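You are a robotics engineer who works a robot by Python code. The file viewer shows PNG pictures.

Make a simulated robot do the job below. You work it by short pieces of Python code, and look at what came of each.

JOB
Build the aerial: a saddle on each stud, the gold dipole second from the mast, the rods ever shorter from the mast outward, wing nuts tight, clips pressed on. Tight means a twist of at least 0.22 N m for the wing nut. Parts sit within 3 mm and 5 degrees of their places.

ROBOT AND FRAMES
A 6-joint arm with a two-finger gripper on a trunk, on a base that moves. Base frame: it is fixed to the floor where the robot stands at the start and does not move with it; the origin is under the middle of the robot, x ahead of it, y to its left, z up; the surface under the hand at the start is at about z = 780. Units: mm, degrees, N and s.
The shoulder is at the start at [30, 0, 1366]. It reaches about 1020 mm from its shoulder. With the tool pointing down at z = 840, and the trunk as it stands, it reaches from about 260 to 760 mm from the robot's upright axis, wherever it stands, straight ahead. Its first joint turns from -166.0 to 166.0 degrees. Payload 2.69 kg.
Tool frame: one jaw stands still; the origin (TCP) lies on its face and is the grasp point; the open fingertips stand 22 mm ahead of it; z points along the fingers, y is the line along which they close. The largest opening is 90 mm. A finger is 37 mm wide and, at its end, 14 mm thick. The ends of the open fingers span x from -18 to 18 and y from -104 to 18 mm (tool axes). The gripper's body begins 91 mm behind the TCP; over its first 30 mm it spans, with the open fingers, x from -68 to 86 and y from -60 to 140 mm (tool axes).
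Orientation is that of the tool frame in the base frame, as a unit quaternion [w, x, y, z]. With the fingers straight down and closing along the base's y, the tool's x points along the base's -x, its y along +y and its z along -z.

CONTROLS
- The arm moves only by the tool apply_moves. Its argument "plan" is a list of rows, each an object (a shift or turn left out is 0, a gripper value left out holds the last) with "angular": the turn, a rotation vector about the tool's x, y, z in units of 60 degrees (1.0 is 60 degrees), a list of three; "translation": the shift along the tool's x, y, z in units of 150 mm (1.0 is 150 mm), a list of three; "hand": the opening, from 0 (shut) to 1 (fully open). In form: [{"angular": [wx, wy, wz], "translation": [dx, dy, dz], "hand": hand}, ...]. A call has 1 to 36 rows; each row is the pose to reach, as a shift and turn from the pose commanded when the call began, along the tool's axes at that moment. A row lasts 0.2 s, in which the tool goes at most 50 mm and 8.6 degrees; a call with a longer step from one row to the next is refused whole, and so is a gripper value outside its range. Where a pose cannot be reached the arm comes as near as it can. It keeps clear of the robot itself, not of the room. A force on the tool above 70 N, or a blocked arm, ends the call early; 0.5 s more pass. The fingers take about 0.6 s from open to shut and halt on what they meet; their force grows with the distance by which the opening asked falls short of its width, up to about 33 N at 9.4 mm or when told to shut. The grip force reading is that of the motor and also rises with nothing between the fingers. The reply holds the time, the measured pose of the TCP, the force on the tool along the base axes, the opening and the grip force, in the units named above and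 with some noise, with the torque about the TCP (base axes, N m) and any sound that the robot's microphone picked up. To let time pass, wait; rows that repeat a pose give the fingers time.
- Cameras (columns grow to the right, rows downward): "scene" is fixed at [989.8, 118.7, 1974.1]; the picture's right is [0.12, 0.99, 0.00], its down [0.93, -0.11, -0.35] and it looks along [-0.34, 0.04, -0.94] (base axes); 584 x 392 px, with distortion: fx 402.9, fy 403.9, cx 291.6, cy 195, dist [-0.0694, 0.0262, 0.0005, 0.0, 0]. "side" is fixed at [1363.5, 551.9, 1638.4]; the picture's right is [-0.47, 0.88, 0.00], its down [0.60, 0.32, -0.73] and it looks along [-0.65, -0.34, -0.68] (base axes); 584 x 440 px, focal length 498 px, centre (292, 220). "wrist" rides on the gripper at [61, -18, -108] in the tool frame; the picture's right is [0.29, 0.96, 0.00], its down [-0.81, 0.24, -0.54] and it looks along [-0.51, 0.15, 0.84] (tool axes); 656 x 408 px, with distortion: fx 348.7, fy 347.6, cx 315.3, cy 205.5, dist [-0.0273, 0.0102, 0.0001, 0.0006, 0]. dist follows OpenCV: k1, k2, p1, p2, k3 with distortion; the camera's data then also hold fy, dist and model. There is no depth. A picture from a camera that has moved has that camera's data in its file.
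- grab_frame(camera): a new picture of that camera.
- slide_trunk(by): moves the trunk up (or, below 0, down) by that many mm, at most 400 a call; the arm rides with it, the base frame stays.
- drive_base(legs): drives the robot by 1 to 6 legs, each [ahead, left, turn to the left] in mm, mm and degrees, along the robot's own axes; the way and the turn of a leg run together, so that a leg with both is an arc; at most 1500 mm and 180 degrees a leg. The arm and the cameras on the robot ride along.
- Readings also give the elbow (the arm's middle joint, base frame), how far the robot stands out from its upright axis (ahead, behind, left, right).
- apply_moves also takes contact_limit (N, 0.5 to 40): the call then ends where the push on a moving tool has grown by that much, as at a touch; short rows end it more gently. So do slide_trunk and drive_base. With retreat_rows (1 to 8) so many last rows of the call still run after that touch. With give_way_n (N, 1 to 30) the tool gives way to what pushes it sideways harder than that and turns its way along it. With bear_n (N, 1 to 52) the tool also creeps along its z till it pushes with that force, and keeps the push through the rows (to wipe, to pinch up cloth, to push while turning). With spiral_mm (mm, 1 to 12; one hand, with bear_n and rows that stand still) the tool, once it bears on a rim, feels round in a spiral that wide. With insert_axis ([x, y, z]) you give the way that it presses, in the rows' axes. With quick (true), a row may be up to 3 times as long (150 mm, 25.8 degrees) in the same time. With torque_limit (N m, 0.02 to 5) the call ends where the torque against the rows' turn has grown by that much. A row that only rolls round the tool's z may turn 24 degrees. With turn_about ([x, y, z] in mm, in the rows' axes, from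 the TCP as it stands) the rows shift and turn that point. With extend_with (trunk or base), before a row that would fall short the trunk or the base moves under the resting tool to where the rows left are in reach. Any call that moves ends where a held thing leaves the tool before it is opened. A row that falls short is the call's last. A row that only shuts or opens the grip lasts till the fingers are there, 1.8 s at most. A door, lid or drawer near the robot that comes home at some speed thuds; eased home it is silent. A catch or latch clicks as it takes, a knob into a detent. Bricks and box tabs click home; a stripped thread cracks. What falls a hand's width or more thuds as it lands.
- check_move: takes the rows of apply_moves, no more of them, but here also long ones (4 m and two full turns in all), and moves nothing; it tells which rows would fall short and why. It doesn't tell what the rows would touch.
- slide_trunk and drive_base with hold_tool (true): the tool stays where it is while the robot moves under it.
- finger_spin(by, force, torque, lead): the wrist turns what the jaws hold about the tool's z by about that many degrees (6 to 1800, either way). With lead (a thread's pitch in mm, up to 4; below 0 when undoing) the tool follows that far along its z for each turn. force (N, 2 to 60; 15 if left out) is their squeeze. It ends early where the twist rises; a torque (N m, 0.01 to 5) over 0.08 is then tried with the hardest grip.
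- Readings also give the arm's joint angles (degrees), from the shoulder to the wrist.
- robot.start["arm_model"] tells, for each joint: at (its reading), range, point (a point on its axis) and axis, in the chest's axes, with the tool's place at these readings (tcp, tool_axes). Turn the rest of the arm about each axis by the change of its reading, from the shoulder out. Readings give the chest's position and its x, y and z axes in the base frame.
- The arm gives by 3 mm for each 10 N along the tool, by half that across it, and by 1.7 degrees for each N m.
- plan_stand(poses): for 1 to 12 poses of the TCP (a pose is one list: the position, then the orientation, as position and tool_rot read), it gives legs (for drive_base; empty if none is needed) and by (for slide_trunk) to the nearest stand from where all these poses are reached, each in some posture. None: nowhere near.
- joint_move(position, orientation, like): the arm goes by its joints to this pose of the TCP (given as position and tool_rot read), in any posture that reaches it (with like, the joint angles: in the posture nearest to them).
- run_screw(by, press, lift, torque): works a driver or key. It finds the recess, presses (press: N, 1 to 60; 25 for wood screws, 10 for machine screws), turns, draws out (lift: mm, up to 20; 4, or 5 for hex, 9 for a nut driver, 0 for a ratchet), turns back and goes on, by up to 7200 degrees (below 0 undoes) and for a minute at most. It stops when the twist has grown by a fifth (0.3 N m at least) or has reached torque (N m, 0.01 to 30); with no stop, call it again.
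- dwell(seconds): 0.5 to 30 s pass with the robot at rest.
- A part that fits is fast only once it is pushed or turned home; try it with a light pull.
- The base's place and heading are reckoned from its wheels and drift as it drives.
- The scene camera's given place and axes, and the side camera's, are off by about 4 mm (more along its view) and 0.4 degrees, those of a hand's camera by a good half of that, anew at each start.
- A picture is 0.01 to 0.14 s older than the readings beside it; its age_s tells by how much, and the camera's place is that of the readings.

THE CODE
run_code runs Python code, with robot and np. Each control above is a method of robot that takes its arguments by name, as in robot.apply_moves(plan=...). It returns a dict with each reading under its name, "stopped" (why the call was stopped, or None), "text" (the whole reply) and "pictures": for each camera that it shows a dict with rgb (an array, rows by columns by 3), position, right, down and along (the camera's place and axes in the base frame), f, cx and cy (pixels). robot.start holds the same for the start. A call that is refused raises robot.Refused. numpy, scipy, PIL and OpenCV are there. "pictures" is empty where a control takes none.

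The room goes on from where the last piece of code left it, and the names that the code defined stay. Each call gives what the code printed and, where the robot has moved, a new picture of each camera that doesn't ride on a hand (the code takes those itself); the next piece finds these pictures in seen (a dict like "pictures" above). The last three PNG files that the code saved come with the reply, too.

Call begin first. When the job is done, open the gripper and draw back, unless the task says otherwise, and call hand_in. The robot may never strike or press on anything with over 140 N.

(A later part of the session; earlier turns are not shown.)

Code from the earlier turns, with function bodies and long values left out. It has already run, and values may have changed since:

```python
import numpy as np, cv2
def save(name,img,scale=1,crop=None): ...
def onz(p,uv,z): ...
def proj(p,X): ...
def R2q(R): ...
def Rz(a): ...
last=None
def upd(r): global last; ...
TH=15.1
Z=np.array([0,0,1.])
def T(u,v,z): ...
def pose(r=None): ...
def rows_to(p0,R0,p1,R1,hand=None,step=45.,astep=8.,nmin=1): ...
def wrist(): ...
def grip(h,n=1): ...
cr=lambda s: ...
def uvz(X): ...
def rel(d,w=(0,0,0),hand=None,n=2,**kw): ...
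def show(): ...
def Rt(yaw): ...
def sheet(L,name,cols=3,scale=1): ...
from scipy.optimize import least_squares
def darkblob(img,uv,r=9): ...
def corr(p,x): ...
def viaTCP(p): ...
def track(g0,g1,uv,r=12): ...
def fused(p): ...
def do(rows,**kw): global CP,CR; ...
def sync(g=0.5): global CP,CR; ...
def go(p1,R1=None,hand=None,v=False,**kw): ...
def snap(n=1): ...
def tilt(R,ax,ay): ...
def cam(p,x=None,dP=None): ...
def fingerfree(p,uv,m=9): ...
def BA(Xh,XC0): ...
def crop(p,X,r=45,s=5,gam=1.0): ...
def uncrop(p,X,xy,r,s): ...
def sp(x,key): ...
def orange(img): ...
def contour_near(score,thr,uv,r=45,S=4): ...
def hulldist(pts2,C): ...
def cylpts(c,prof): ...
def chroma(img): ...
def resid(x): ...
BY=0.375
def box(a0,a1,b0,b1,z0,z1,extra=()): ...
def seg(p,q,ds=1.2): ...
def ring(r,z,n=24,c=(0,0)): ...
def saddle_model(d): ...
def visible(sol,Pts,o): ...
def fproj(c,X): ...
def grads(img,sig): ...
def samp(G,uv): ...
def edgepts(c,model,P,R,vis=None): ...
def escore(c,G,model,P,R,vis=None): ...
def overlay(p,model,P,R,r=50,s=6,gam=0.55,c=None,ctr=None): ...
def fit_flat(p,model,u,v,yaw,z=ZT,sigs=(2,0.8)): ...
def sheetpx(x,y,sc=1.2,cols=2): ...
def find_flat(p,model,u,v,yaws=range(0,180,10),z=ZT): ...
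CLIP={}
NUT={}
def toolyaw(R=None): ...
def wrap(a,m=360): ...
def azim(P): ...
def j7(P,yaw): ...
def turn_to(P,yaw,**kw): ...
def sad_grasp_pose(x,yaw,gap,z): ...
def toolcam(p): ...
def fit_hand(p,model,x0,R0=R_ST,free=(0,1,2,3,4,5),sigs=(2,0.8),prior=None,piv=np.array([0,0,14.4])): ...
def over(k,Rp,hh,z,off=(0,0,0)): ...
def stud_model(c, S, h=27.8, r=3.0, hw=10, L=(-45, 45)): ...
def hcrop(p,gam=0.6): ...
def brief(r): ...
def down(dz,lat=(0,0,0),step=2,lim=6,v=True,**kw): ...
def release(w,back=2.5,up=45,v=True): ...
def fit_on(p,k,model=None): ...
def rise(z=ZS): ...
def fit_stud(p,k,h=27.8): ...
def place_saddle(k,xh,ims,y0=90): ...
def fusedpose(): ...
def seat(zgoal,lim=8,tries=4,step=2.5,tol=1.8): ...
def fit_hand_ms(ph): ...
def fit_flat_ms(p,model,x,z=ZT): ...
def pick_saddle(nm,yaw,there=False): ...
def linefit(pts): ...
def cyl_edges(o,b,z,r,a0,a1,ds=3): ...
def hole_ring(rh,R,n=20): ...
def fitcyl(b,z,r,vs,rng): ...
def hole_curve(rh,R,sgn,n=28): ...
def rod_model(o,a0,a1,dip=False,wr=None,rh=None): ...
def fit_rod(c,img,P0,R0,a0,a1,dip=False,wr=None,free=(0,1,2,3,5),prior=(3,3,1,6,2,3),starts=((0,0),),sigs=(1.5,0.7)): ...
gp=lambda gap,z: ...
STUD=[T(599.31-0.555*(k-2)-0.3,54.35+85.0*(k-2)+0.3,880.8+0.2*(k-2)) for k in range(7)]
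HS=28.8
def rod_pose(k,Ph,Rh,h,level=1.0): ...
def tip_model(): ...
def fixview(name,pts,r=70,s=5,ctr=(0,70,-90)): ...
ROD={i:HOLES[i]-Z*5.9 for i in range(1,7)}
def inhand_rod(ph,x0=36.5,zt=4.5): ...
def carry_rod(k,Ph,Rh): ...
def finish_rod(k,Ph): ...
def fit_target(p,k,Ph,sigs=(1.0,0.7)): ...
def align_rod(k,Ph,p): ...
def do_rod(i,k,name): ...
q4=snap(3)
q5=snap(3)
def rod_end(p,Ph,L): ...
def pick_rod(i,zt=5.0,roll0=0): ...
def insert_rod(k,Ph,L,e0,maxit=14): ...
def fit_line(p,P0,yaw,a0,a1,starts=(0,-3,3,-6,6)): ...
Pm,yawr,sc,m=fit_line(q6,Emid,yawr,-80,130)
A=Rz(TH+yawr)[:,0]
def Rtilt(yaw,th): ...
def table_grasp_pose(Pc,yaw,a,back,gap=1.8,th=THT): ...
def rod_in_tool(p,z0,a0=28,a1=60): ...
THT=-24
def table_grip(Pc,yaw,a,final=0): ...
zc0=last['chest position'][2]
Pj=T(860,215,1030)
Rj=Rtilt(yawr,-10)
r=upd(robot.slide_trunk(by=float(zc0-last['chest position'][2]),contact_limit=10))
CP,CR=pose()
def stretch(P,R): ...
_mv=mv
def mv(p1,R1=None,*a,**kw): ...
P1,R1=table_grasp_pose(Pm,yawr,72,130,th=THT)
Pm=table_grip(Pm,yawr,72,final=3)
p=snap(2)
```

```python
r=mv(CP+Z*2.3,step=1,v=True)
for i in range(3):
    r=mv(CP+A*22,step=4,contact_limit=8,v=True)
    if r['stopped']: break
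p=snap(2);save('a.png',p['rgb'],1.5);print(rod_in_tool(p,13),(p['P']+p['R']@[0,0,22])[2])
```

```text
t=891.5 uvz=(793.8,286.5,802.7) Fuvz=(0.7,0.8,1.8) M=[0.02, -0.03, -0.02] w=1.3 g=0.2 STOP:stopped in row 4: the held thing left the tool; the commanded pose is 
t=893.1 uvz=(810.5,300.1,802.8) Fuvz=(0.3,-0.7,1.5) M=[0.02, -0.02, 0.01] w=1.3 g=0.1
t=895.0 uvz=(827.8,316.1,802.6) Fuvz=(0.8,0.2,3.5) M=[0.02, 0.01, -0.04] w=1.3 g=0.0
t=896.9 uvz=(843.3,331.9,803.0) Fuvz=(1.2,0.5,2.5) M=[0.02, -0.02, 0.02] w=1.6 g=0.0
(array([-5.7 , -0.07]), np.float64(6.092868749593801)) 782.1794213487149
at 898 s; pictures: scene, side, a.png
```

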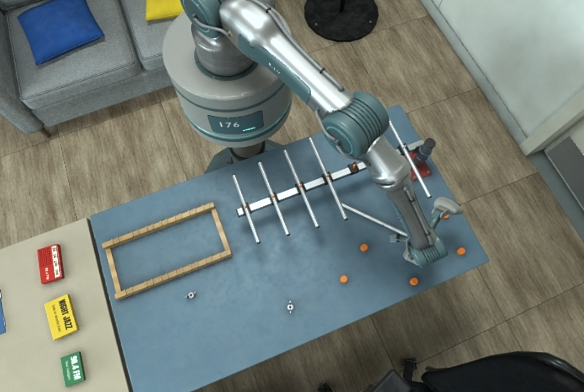

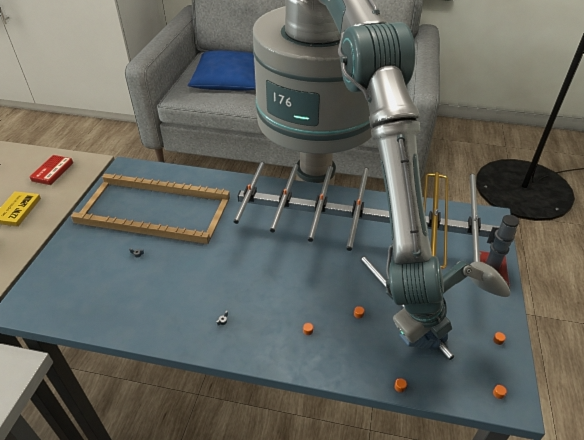

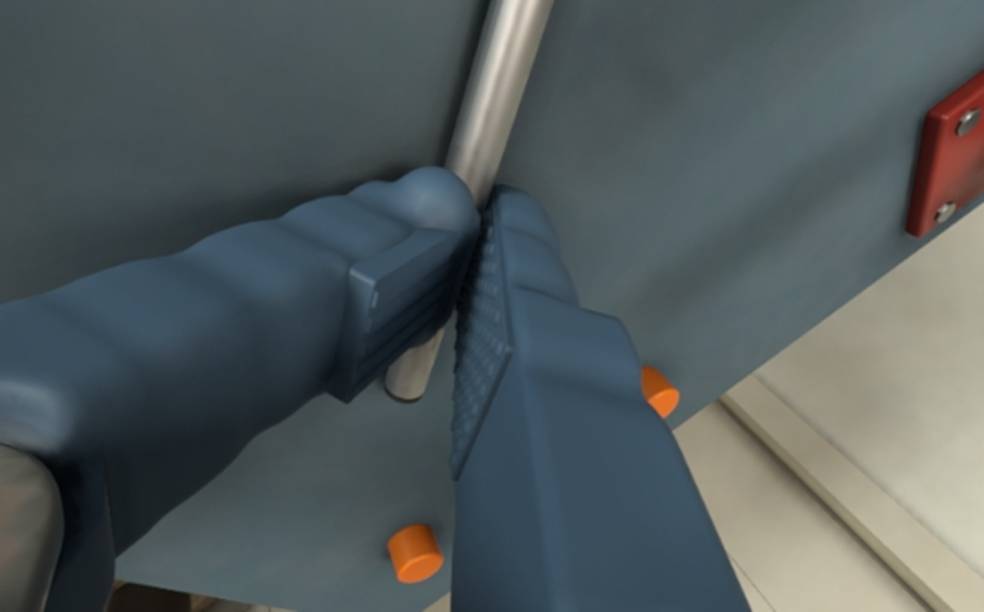

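```python
r=mv(CP+CR@np.array([0,0.5,-8]),step=2,v=True)
r=mv(CP+CR@np.array([0,0,-20])-A*20,step=8); sync(0.7)
go(table_grasp_pose(Pm,yawr,60,100,th=-24)[0],Rtilt(yawr,-24),hand=40/90,step=20)
p=snap(3)
Pm2,yaw2,sc,m=fit_line(p,Pm+A*45,yawr,-20,100,starts=(0,-3,3,-6,6)); print(uvz(Pm2),yaw2,sc)
save('a.png',overlay(p,m,Pm2,Rz(TH+yaw2),130,4,0.8,ctr=Pm2+A*50)); save('b.png',p['rgb'],1.5)
print([proj(cam(p),Pm2+A*a).round(1) for a in(0,147.5)])
```

```text
t=899.1 uvz=(844.9,328.4,810.1) Fuvz=(-0.8,0.5,-0.8) M=[0.04, 0.03, -0.03] w=2.1 g=0.1
[772.74 270.28 786.  ] 41.24232768365859 6.484998719264405
[array([313.9,  68.3]), array([262.5, 250.1])]
at 903 s; pictures: scene, side, a.png, b.png
```

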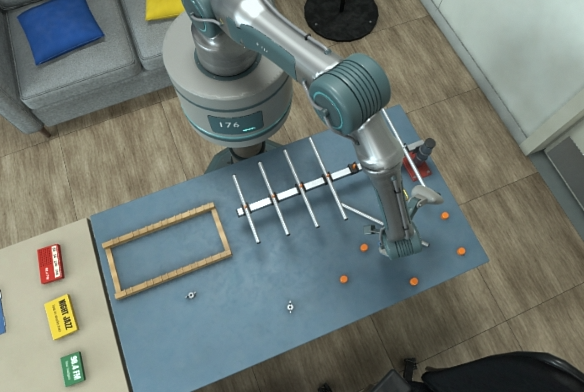

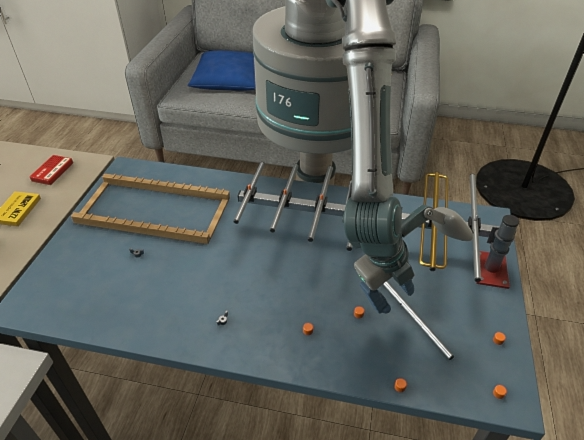

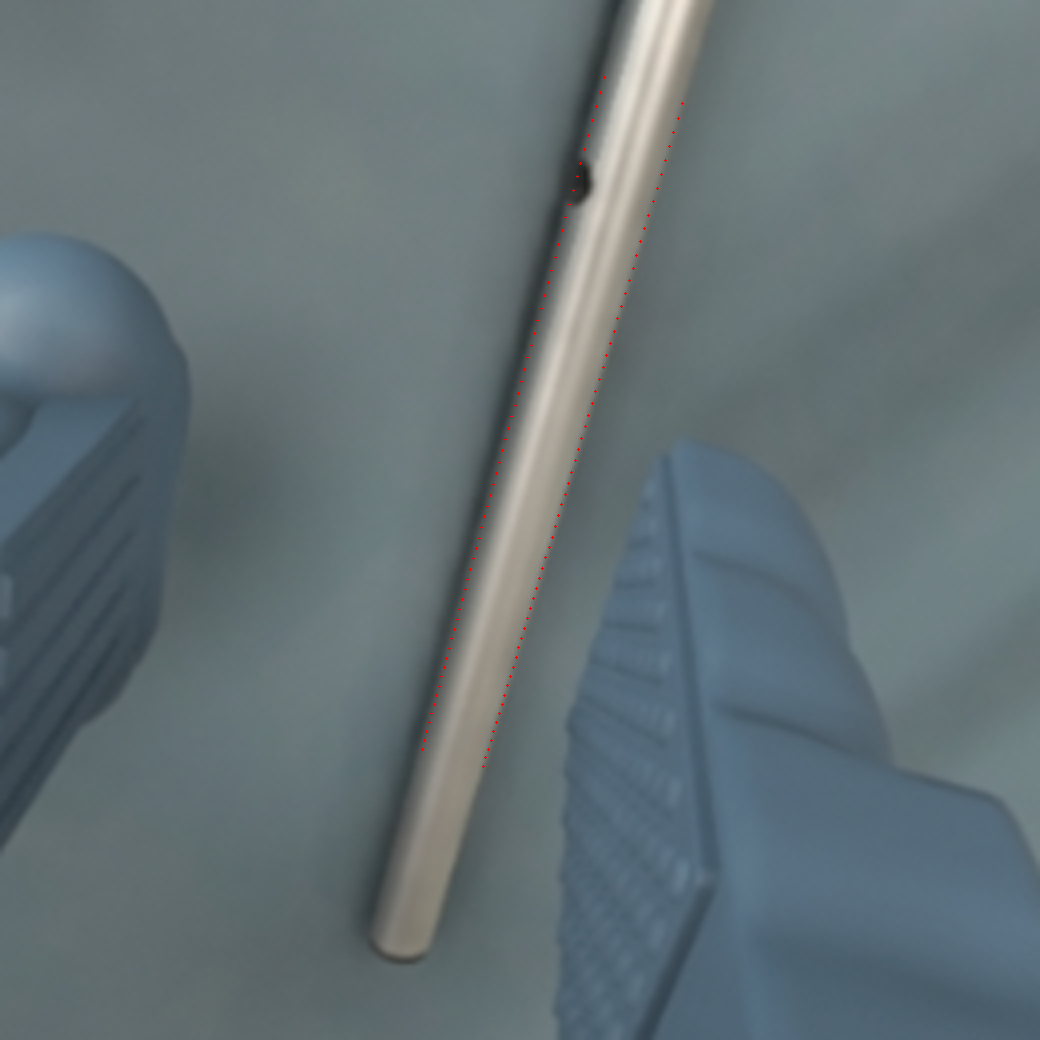

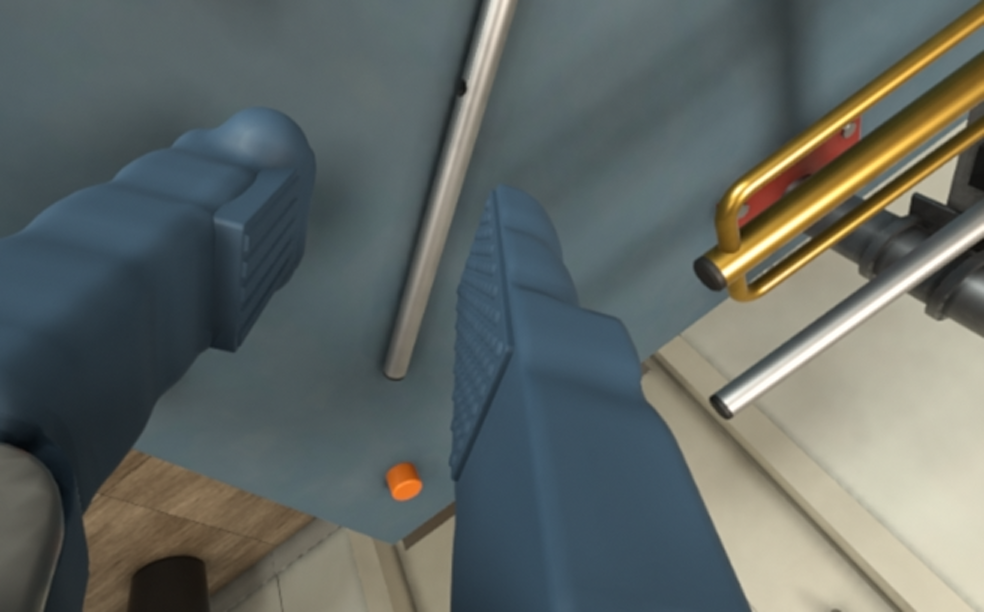

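```python
Pm=Pm2-3*A; yawr=yaw2; THT=-29
def table_grip(Pc,yaw,a,final=6):
    P1,R1=table_grasp_pose(Pc,yaw,a,55,th=THT)
    go(P1,R1,step=20)
    grip(20/90)
    go(table_grasp_pose(Pc,yaw,a,30,th=THT)[0],R1,step=10); grip(14.5/90)
    p=snap(3)
    Pc2,yaw2,sc,m=fit_line(p,Pc+Rz(TH+yaw)[:,0]*(a-40),yaw,-15,20,starts=(0,-2,2,-4,4)); print('line',uvz(Pc2),yaw2,sc)
    d=(Pc2-Pc)@Rz(TH+yaw)[:,1]; Pc=Pc+d*Rz(TH+yaw)[:,1]
    if abs(d)>5 or abs(yaw2-yaw)>2.5: save('a.png',p['rgb'],2); raise RuntimeError('moved')
    mv(table_grasp_pose(Pc,yaw,a,14,gap=0.5,th=THT)[0],R1,step=4,contact_limit=3)
    r=mv(table_grasp_pose(Pc,yaw,a,-3,gap=0.5,th=THT)[0],R1,step=1,contact_limit=3)
    p=snap(2); print('tip z',(p['P']+p['R']@[0,0,22])[2].round(1),rod_in_tool(p,15),brief(last))
    r=grip(11/90)
    r=down(5,step=0.7,lim=3,v=False); r=down(2.5,step=1,lim=14,v=False)
    p=snap(2); print('tip z',(p['P']+p['R']@[0,0,22])[2].round(1),rod_in_tool(p,12),brief(last))
    r=grip(final/90); p=snap(2); print('tip z',(p['P']+p['R']@[0,0,22])[2].round(1),rod_in_tool(p,12),brief(last))
    return Pc
Pm=table_grip(Pm,yawr,5,final=6)
p=snap(2);ims=[p['rgb'][:330,170:450]]
r=mv(CP+Z*8,step=2,v=True)
for i in range(3): r=upd(robot.dwell(seconds=1)); print(brief(r))
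p=snap(2);ims.append(p['rgb'][:330,170:450]); sheet(ims,'a.png',2,2.5)
```

```text
line [744.03 245.39 786.  ] 40.94654112407683 6.124870678262587
t=911.0 uvz=(776.1,272.0,804.3) Fuvz=(-0.6,-0.6,0.6) M=[0.0, 0.02, -0.01] w=13.6 g=0.0 STOP:stopped in row 11: the force on the tool changed by as much as was ask
tip z 785.7 (array([-8.41, -0.13]), np.float64(5.795620354840527)) t=911.5 uvz=(776.1,271.9,804.4) Fuvz=(0.1,0.2,-0.1) M=[0.0, -0.01, 0.01] w=13.6 g=0.0
tip z 782.7 (array([-6.43, -0.04]), np.float64(5.7982024538056764)) t=915.4 uvz=(777.7,270.4,803.1) Fuvz=(-0.5,-1.3,5.8) M=[-0.11, -0.05, 0.0] w=10.0 g=0.1
tip z 783.7 (array([-5.8 , -0.37]), np.float64(5.858835384037901)) t=916.8 uvz=(777.5,270.7,803.0) Fuvz=(-1.0,-0.5,5.4) M=[-0.06, 0.06, 0.01] w=6.0 g=2.7
t=918.5 uvz=(776.1,270.8,804.7) Fuvz=(-0.4,-0.3,-0.2) M=[0.0, -0.02, -0.03] w=5.9 g=0.1 STOP:stopped in row 4: the held thing left the tool; the commanded pose is 
t=919.5 uvz=(776.1,270.7,805.0) Fuvz=(0.2,-0.1,0.1) M=[0.04, 0.01, 0.0] w=5.9 g=0.1
t=920.5 uvz=(776.1,270.7,805.0) Fuvz=(-0.3,-0.1,0.1) M=[-0.02, 0.0, 0.0] w=5.9 g=0.0
t=921.5 uvz=(776.1,270.7,805.0) Fuvz=(-0.3,-0.3,0.1) M=[-0.01, 0.0, 0.0] w=5.9 g=0.1
at 922 s; pictures: scene, side, a.png
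```

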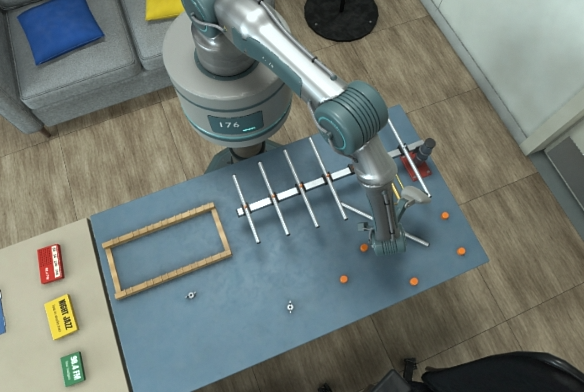

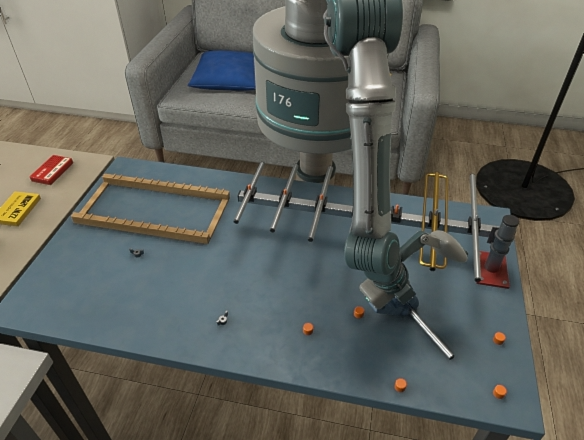

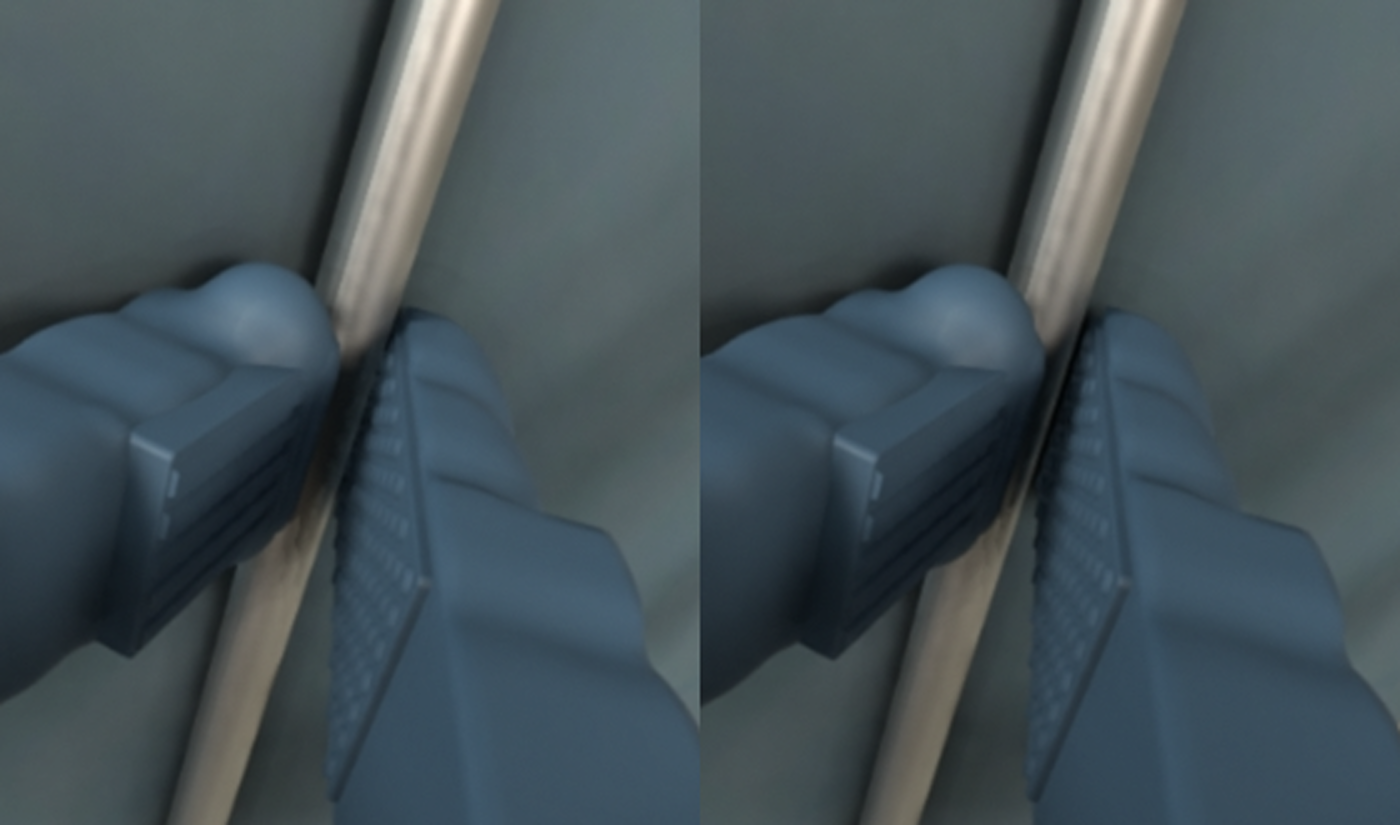

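```python
r=mv(CP+CR@np.array([0,0.5,-20]),step=4); sync(0.7)
THT=-22.5
def table_grip(Pc,yaw,a,final=6):
    P1,R1=table_grasp_pose(Pc,yaw,a,40,th=THT)
    go(P1,R1,step=20)
    grip(20/90)
    go(table_grasp_pose(Pc,yaw,a,28,th=THT)[0],R1,step=10); grip(14.5/90)
    p=snap(3)
    Pc2,yaw2,sc,m=fit_line(p,Pc+Rz(TH+yaw)[:,0]*(a-40),yaw,-15,20,starts=(0,-2,2,-4,4)); print('line',uvz(Pc2),yaw2,sc)
    d=(Pc2-Pc)@Rz(TH+yaw)[:,1]; Pc=Pc+d*Rz(TH+yaw)[:,1]
    if abs(d)>5 or abs(yaw2-yaw)>2.5: save('a.png',p['rgb'],2); raise RuntimeError('moved')
    mv(table_grasp_pose(Pc,yaw,a,14,gap=0.8,th=THT)[0],R1,step=4,contact_limit=3)
    r=mv(table_grasp_pose(Pc,yaw,a,-3,gap=0.8,th=THT)[0],R1,step=1,contact_limit=3)
    p=snap(2); print('tip z',(p['P']+p['R']@[0,0,22])[2].round(1),rod_in_tool(p,15),brief(last))
    r=grip(11/90)
    r=down(5,step=0.7,lim=3,v=False); r=down(3,step=1,lim=16,v=False)
    p=snap(2); print('tip z',(p['P']+p['R']@[0,0,22])[2].round(1),rod_in_tool(p,12),brief(last))
    r=grip(final/90); p=snap(2); print('tip z',(p['P']+p['R']@[0,0,22])[2].round(1),rod_in_tool(p,12),brief(last))
    return Pc
Pm=table_grip(Pm,yawr,4,final=6.5)
p=snap(2);ims=[p['rgb'][:330,170:450]]
for i in range(7):
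    r=mv(CP+Z*1.0,step=1,v=True)
    if r['stopped']: break
p=snap(2);ims.append(p['rgb'][:330,170:450]); sheet(ims,'a.png',2,2.5)
```

```text
line [742.96 245.09 786.  ] 40.934311308951365 6.406221837683511
t=932.7 uvz=(772.9,271.9,803.1) Fuvz=(0.6,-0.2,-1.0) M=[-0.04, 0.01, 0.01] w=14.5 g=0.1 STOP:stopped in row 14: the force on the tool changed by as much as was ask
tip z 782.4 (array([-6.52, -0.53]), np.float64(5.665137611428966)) t=933.2 uvz=(772.9,271.8,803.1) Fuvz=(0.1,-0.5,-0.3) M=[0.01, 0.01, -0.04] w=14.5 g=0.0
tip z 779.5 (array([-5.94, -0.52]), np.float64(5.688299290210774)) t=937.2 uvz=(774.1,272.9,799.5) Fuvz=(-2.4,0.5,5.1) M=[0.08, 0.05, 0.01] w=10.4 g=0.1
tip z 779.5 (array([-5.17, -0.12]), np.float64(5.795395147550203)) t=938.7 uvz=(774.6,272.7,799.5) Fuvz=(-0.7,0.1,4.5) M=[-0.01, -0.01, 0.0] w=8.9 g=8.9
t=939.6 uvz=(774.6,272.7,799.5) Fuvz=(-1.2,0.1,4.9) M=[0.01, 0.0, 0.02] w=8.9 g=9.9
t=940.1 uvz=(774.3,272.9,799.8) Fuvz=(0.9,-1.0,2.4) M=[-0.06, 0.02, 0.02] w=8.9 g=8.6
t=940.6 uvz=(774.2,270.9,802.1) Fuvz=(0.4,0.1,1.5) M=[-0.02, -0.05, 0.02] w=8.9 g=8.6
t=941.2 uvz=(774.0,270.8,802.6) Fuvz=(0.7,-0.2,0.3) M=[-0.01, 0.02, -0.03] w=8.6 g=6.9
t=942.1 uvz=(771.6,272.1,802.3) Fuvz=(0.3,1.2,-0.2) M=[0.02, 0.0, -0.01] w=6.6 g=1.1
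t=943.0 uvz=(772.5,272.8,803.6) Fuvz=(1.2,0.6,0.2) M=[0.02, -0.01, -0.04] w=6.2 g=0.1 STOP:stopped in row 2: the held thing left the tool; the commanded pose is
at 944 s; pictures: scene, side, a.png
```

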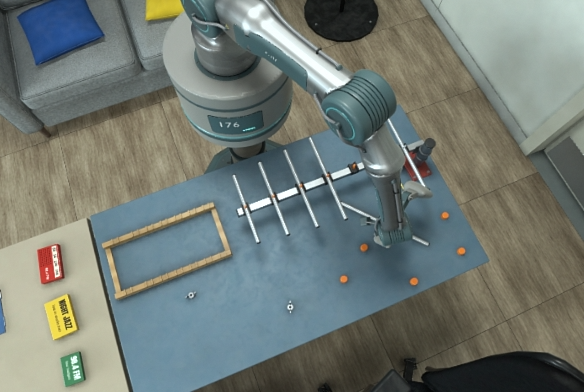

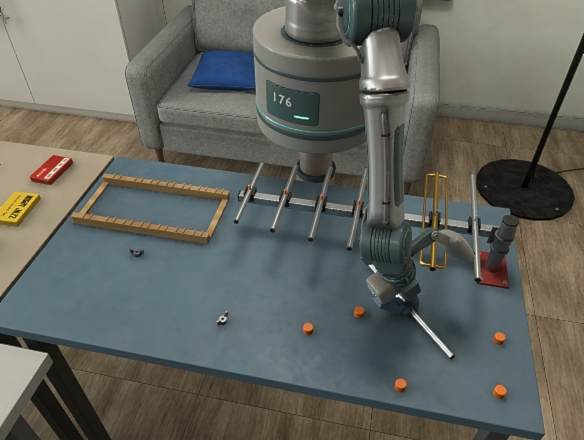

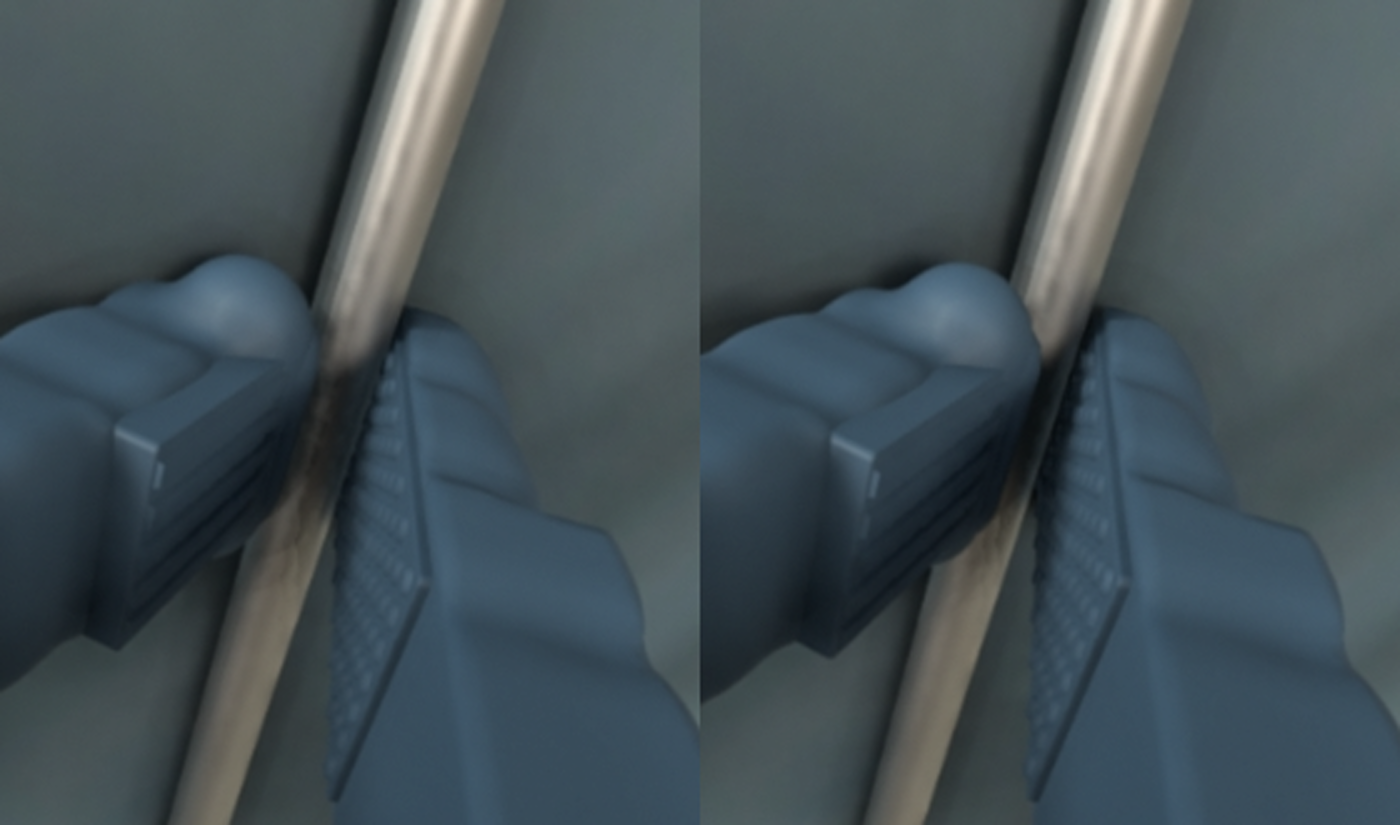

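```python
r=mv(CP+CR@np.array([0,0.5,-20]),step=4); sync(0.7)
go(CP+CR@np.array([0,0,-130]),step=25)
go(T(800,200,1020),Rt(20))
print('corner',uvz(onz(cam(q4),(291/1.2,416/1.2),780)),uvz(onz(cam(q5),(1090/1.2-656,384/1.2),780)))
print('right edge',uvz(onz(cam(q5),(1500/1.2-656,230/1.2),780)),'far edge',uvz(onz(cam(q4),(120/1.2,245/1.2),780)))
b=np.array(last['robot x, y, heading']); print('base',uvz([b[0],b[1],0]),b)
d=T(253,170,0)-[b[0],b[1],0]; d=Rz(-b[2])@d
r=upd(robot.drive_base(legs=[[float(d[0]),float(d[1]),0.]],contact_limit=10))
b=np.array(r['robot x, y, heading']); print(brief(r),uvz([b[0],b[1],0]),b,r['chest position'])
CP,CR=pose();sync(1.0)
```

```text
corner [994.64 520.59 780.  ] [994.09 522.19 780.  ]
right edge [642.22 515.18 780.  ] far edge [997.36 278.25 780.  ]
base [247.32 -22.71   0.  ] [244.7  42.5  -0.3]
t=953.7 uvz=(804.5,390.9,1019.5) Fuvz=(-0.1,-0.8,0.1) M=[0.0, 0.02, 0.0] w=6.2 g=0.1 [250.41 173.77   0.  ] [196.5 233.   -0.3] [202.0, 234.7, 1319.0]
at 954 s; pictures: scene, side
```

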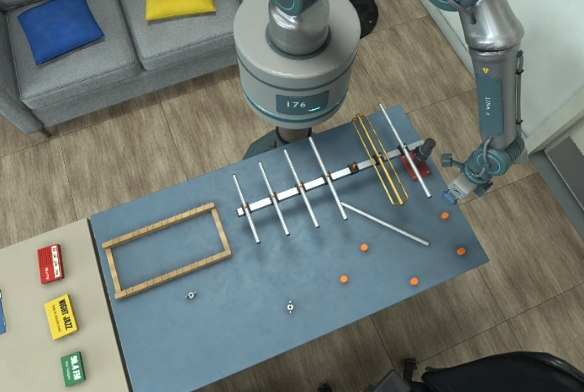

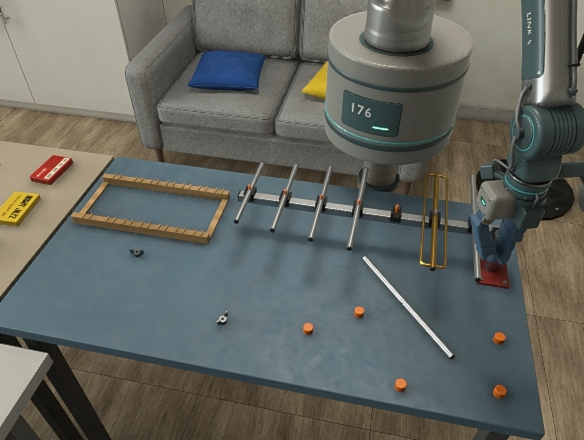

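```python
go(T(700,300,1000),Rt(0),hand=0.7)
rv=[]
for k in(4,2,0):
    go(STUD[k]+T(5,25,85),Rt(0)); rv.append((k,snap(2)))
for k in(0,2,4):
    turn_to(STUD[k]+T(25,10,85),-90); rv.append((k,snap(2)))
def fit_pin(p,k,S):
    c=cam(p); C=contour_near(chroma(p['rgb']),0.33,proj(c,S+Z*24),25)
    # use only the outline of the tip (the half away from the camera)
    tip=proj(c,S+Z*26); d=tip-proj(c,S+Z*16); d/=np.linalg.norm(d); C=C[(C-tip)@d>-3]
    s=least_squares(lambda x:hulldist(proj(c,cylpts(S+T(*x,0),[(2.95,S[2]+15),(2.95,S[2]+HS-1.5),(1.65,S[2]+HS)])),C),[0,0],loss='soft_l1',f_scale=0.3)
    return s.x,np.sqrt(np.mean(s.fun**2))
def fit_pin_ms(p,k,S):
    c=cam(p); sc=chroma(p['rgb']); uv=proj(c,S+Z*24); C=contour_near(sc,0.33,uv,45)
    d=uvz(onz(c,C.mean(0),S[2]+(23 if k!=4 or rod4_on else 17))-S); d[2]=0
    x,e=fit_pin(p,k,S+T(*d)); return d[:2]+x,e
rod4_on=False
D=[]
for k,p in rv:
    x,e=fit_pin_ms(p,k,STUD[k]); print(k,x,round(e,2)); D.append((k,x))
sheet([crop(p,STUD[k]+Z*20,50,4,0.8) for k,p in rv],'a.png',3)
```

```text
4 [-1.54 -1.89] 1.16
2 [-2.26 -1.5 ] 0.34
0 [-3.38 -1.31] 0.3
0 [-2.49 -1.75] 1.02
2 [-2.02 -2.07] 0.91
4 [-1.39 -0.98] 1.57
at 974 s; pictures: scene, side, a.png
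```

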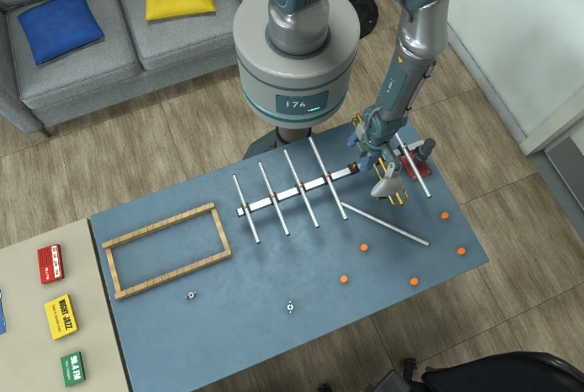

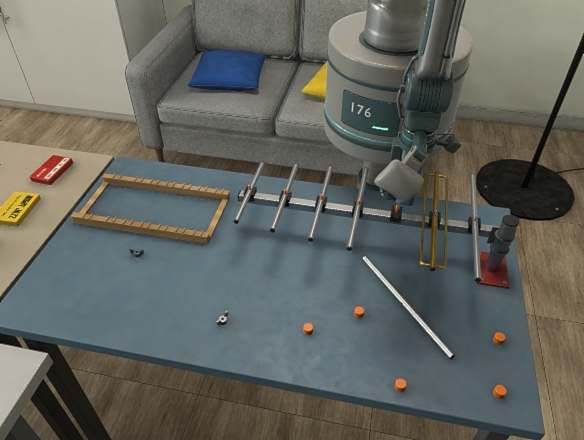

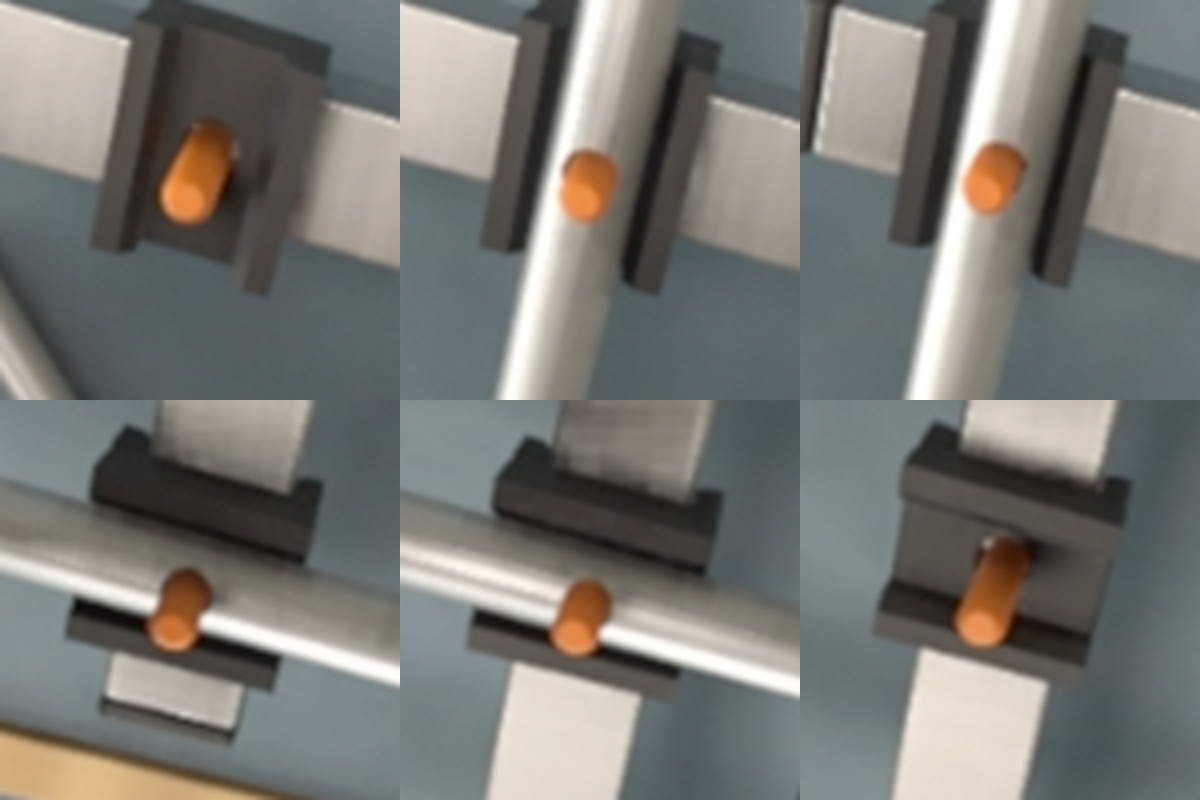

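```python
Cp=STUD[2].copy()
def remap(X): return Cp+Rz(-0.25)@(np.array(X)-Cp)+T(-2.15,-1.6,0)
STUD=[remap(s_) for s_ in STUD]; BY-=0.25; R0_=Rz(TH+BY)
CLIP={n:uvz(remap(T(*x,780)))[:2] for n,x in CLIP.items()}; NUT={n:uvz(remap(T(*x,780)))[:2] for n,x in NUT.items()}
ROD={n:remap(x) for n,x in ROD.items()}; Pm=remap(Pm); yawr-=0.25; A=Rz(TH+yawr)[:,0]
print(CLIP,NUT,uvz(Pm))
def clear(c,yaw,a=0):
    d=np.array([np.cos(np.radians(yaw)),np.sin(np.radians(yaw))]);n=np.array([-d[1],d[0]]);o={}
    for nm,x in CLIP.items():
        r=x-c; al,pe=r@d,r@n
        rod=np.hypot(max(abs(al)-147.5,0),pe)-6-11
        fin=np.hypot(max(abs(al-a)-20,0),max(pe-32,-55-pe,0))-11
        o[nm]=min(rod,fin)
    return min(o.items(),key=lambda t:t[1])
way=[(*uvz(Pm)[:2],yawr),(790,285,60),(795,290,66),(845,365,68),(868,380,80),(872,385,90)]
for w0,w1 in zip(way[:-1],way[1:]):
    L_=[clear(np.array(w0[:2])*(1-t)+np.array(w1[:2])*t,w0[2]*(1-t)+w1[2]*t) for t in np.linspace(0,1,21)]
    print(w1,min(L_,key=lambda t:t[1]),round(stretch(*table_grasp_pose(T(w1[0],w1[1],786),w1[2],0,0,th=-17))))
THT=-18
rise(1000)
turn_to(table_grasp_pose(Pm,yawr,4,200,th=THT)[0],yawr,hand=20/90)
P1,R1=table_grasp_pose(Pm,yawr,4,200,th=THT); go(P1,R1)
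r=mv(table_grasp_pose(Pm,yawr,4,45,th=THT)[0],R1,step=8,contact_limit=5,v=True); sync(0.6)
Pm=table_grip(Pm,yawr,4,final=5)
p=snap(2);save('a.png',p['rgb'],1.5)
```

```text
{'a': array([874.38,  78.36]), 'b': array([812.35, 172.69]), 'c': array([957.42, 269.01]), 'd': array([817.2 , 451.65]), 'e': array([932.24, 442.55])} {'m': array([ 753.17, -350.57]), 'n': array([891.73, -97.24])} [768.81 266.48 786.  ]
(790, 285, 60) ('b', np.float64(34.180556348297394)) 642
(795, 290, 66) ('d', np.float64(29.38651856145922)) 650
(845, 365, 68) ('d', np.float64(29.211585620069464)) 709
(868, 380, 80) ('e', np.float64(34.83473864529421)) 740
(872, 385, 90) ('e', np.float64(26.909408204426924)) 748
t=987.8 uvz=(777.6,260.1,843.9) Fuvz=(0.3,0.3,0.5) M=[-0.01, 0.03, -0.01] w=20.1 g=0.0
line [740.46 244.22 786.  ] 40.908627169818864 6.499052661984284
t=996.0 uvz=(770.1,272.8,801.7) Fuvz=(0.5,0.2,1.6) M=[0.05, -0.03, -0.01] w=13.8 g=0.2 STOP:stopped in row 17: the force on the tool changed by as much as was ask
tip z 780.4 (array([-6.71, -0.38]), np.float64(5.515095978604857)) t=996.5 uvz=(770.1,272.8,801.7) Fuvz=(0.5,0.1,1.2) M=[0.01, -0.03, 0.02] w=13.8 g=0.1
tip z 780.3 (array([-5.76,  0.01]), np.float64(5.98302637681388)) t=999.8 uvz=(770.0,272.8,801.6) Fuvz=(-3.0,-1.4,7.5) M=[0.08, 0.03, 0.07] w=11.4 g=0.1
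tip z 780.3 (array([-5.45, -0.17]), np.float64(5.786405319695584)) t=1000.9 uvz=(770.5,272.9,801.6) Fuvz=(-2.2,-1.4,7.2) M=[0.05, 0.05, -0.01] w=8.1 g=11.6
at 1001 s; pictures: scene, side, a.png
```

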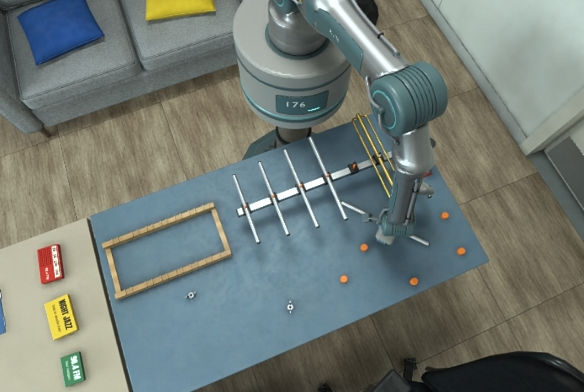

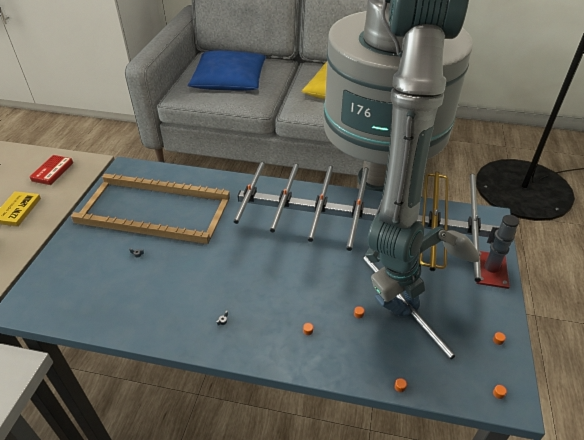

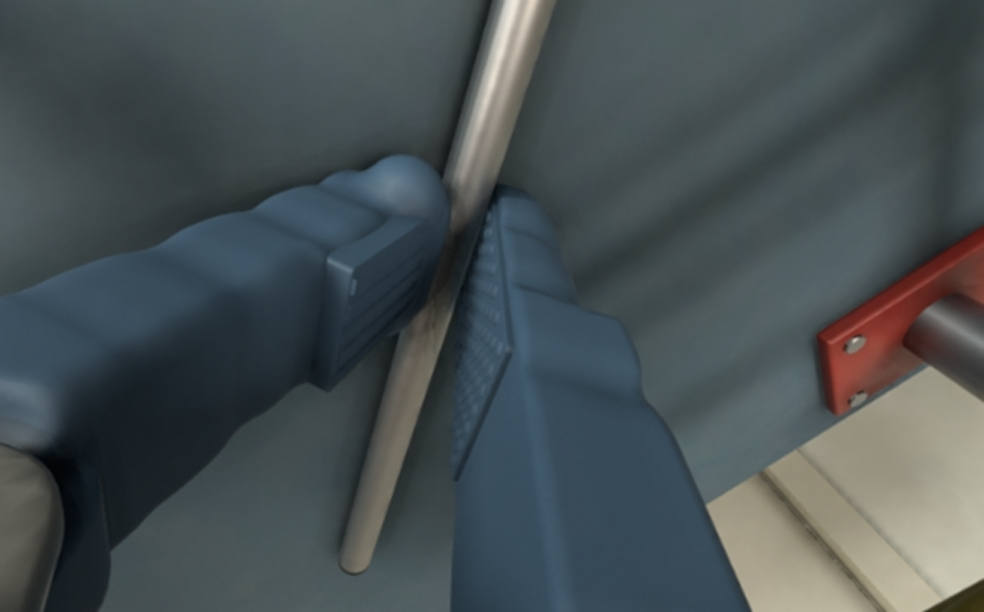

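```python
def slide_to(c,yaw,a=4,bear=5):
    P1,R1=table_grasp_pose(T(c[0],c[1],786),yaw,a,0,gap=-0.6,th=THT); P1[2]=CP[2]
    if stretch(P1,R1)>768: raise RuntimeError('stretch')
    rows=rows_to(CP,CR,P1,R1,step=4,astep=2)
    assert len(rows)<35
    r=do(rows+[rows[-1]],bear_n=bear,insert_axis=[float(x) for x in CR.T@-Z])
    p=snap(2); print(brief(r),'| rod',rod_in_tool(p,13.5)[0],'tip z',(p['P']+p['R']@[0,0,22])[2].round(1),'yaw',round(toolyaw(),1))
    return p
ps=[slide_to((785,282),52)]
if last['width']>6.5: ps.append(slide_to((795,290),66))
sheet(ps,'a.png',2)
```

```text
t=1003.0 uvz=(788.0,285.8,801.0) Fuvz=(-1.2,0.4,4.8) M=[-0.02, 0.0, -0.06] w=7.6 g=10.5 | rod [-5.06 -0.02] tip z 780.3 yaw 51.5
t=1005.7 uvz=(795.3,292.7,801.5) Fuvz=(-0.5,-0.7,6.6) M=[-0.03, 0.03, 0.08] w=7.1 g=9.0 | rod [-5.14 -0.12] tip z 780.6 yaw 66.0
at 1006 s; pictures: scene, side, a.png
```

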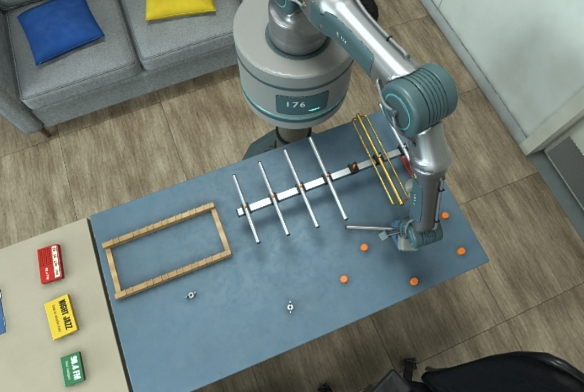

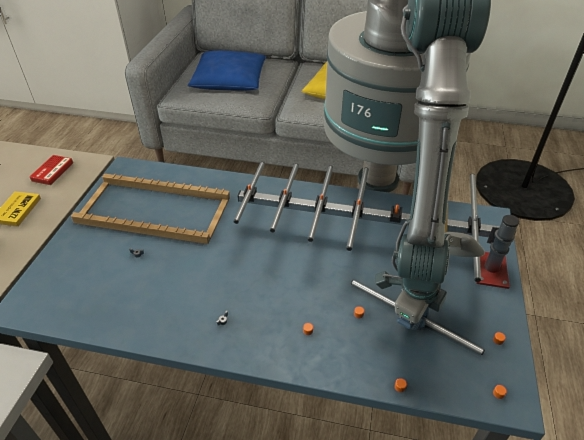

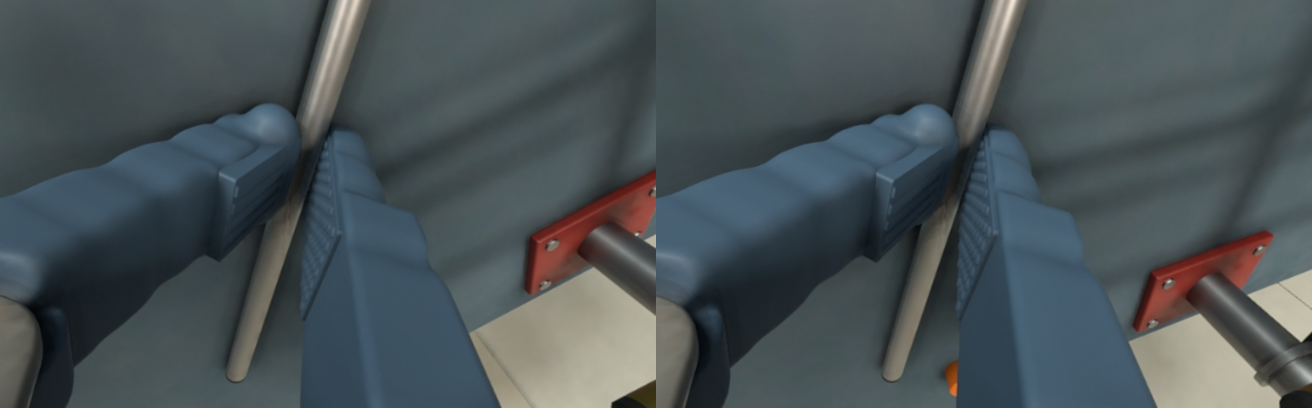

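```python
ps=[]
for c,yw in [((820,328),67),((845,365),68),((866,378),80),((872,385),90)]:
    ps.append(slide_to(c,yw))
    if last['stopped'] or last['width']<5.2: break
sheet(ps,'a.png',2)
```

```text
t=1009.1 uvz=(821.2,332.3,802.4) Fuvz=(-0.4,-0.8,5.1) M=[-0.05, 0.05, -0.01] w=6.8 g=7.9 | rod [-5.27 -0.  ] tip z 780.3 yaw 67.2
t=1012.6 uvz=(844.3,369.2,801.7) Fuvz=(-0.2,-1.8,4.1) M=[-0.06, 0.02, 0.01] w=6.8 g=7.7 | rod [-5.21  0.16] tip z 781.1 yaw 67.8
t=1014.9 uvz=(866.4,383.1,800.6) Fuvz=(-0.3,-0.6,4.9) M=[0.01, 0.02, -0.06] w=6.8 g=7.3 | rod [-5.23  0.12] tip z 780.0 yaw 80.4
t=1016.8 uvz=(871.9,390.0,802.7) Fuvz=(-1.4,-0.7,4.7) M=[-0.01, 0.06, -0.03] w=6.5 g=6.2 | rod [-5.36 -0.29] tip z 781.5 yaw 89.8
at 1017 s; pictures: scene, side, a.png
```

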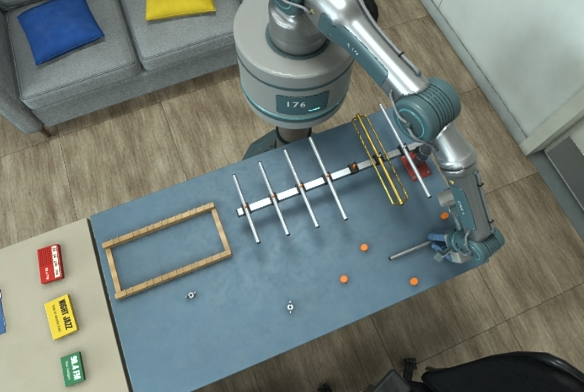

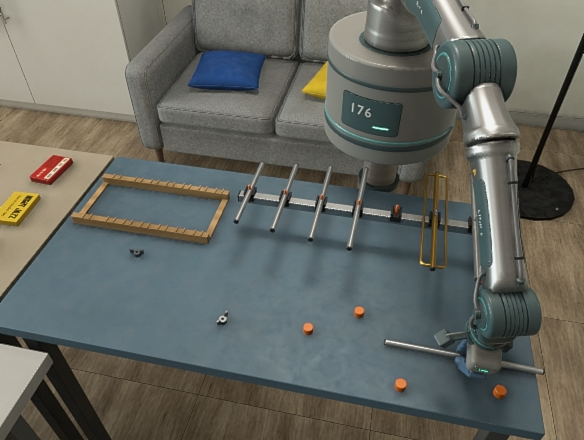

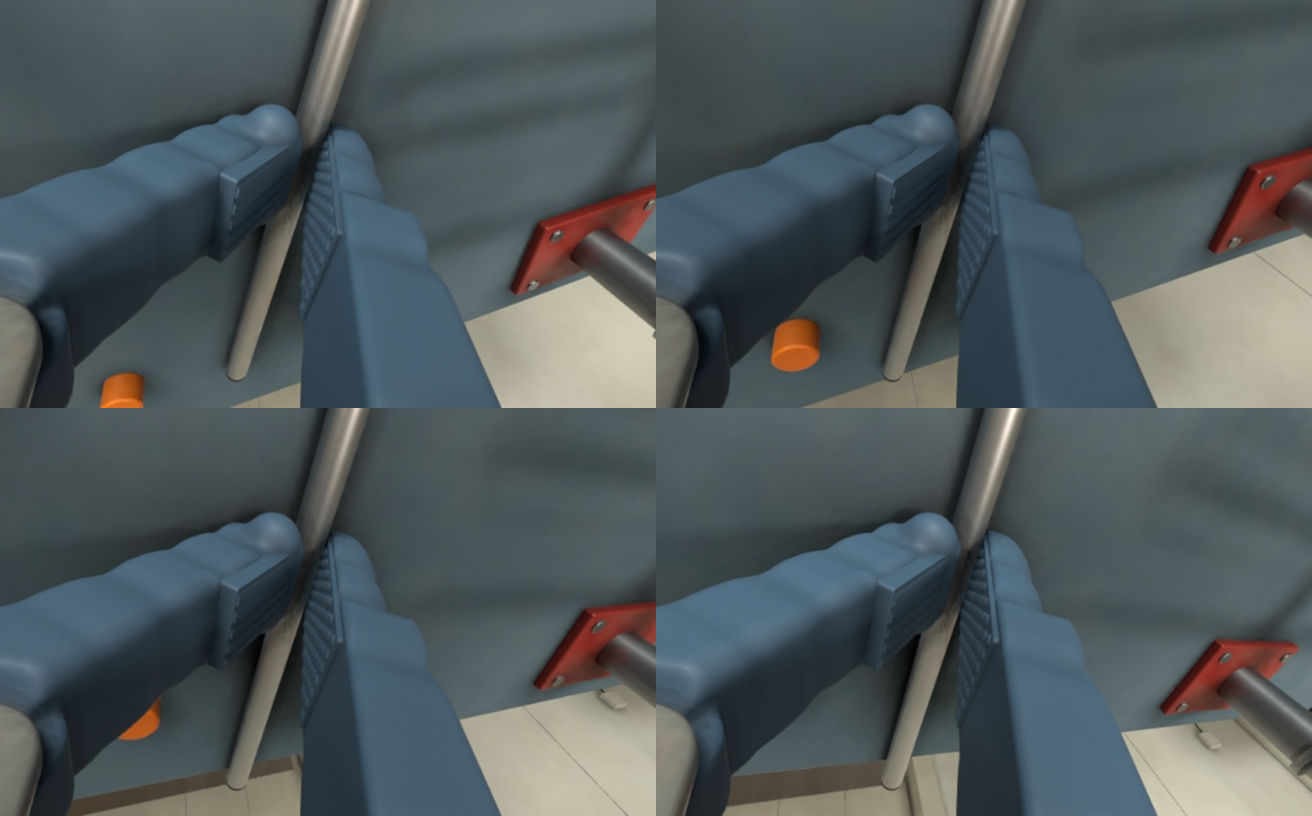

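```python
def let_go_table():
    grip(12/90)
    mv(CP+CR@np.array([0,1.5,-3]),step=1.5); mv(CP+CR@np.array([0,0,-25]),step=6); sync(0.7)
let_go_table()
grip(22/90)
yawr=90.;A=Rz(TH+yawr)[:,0];Pm=T(872,386,786)
go(table_grasp_pose(Pm,yawr,0,70,th=THT)[0],Rtilt(yawr,THT),step=20)
p=snap(3); Pm,yawr,sc,m=fit_line(p,Pm,yawr,-20,100); A=Rz(TH+yawr)[:,0]; print(uvz(Pm),yawr,sc)
save('a.png',overlay(p,m,Pm,Rz(TH+yawr),150,3,0.8,ctr=Pm+A*60))
print([proj(cam(p),Pm+A*a).round(1) for a in(0,147.5)],proj(cam(p),T(872,518,780)))
save('b.png',p['rgb'],2)
```

```text
[873.68 386.   786.  ] 89.72264030575752 6.9119141410563945
[array([298.4, 106.3]), array([247.5, 290.4])] [253.23 270.32]
at 1023 s; pictures: scene, side, a.png, b.png
```

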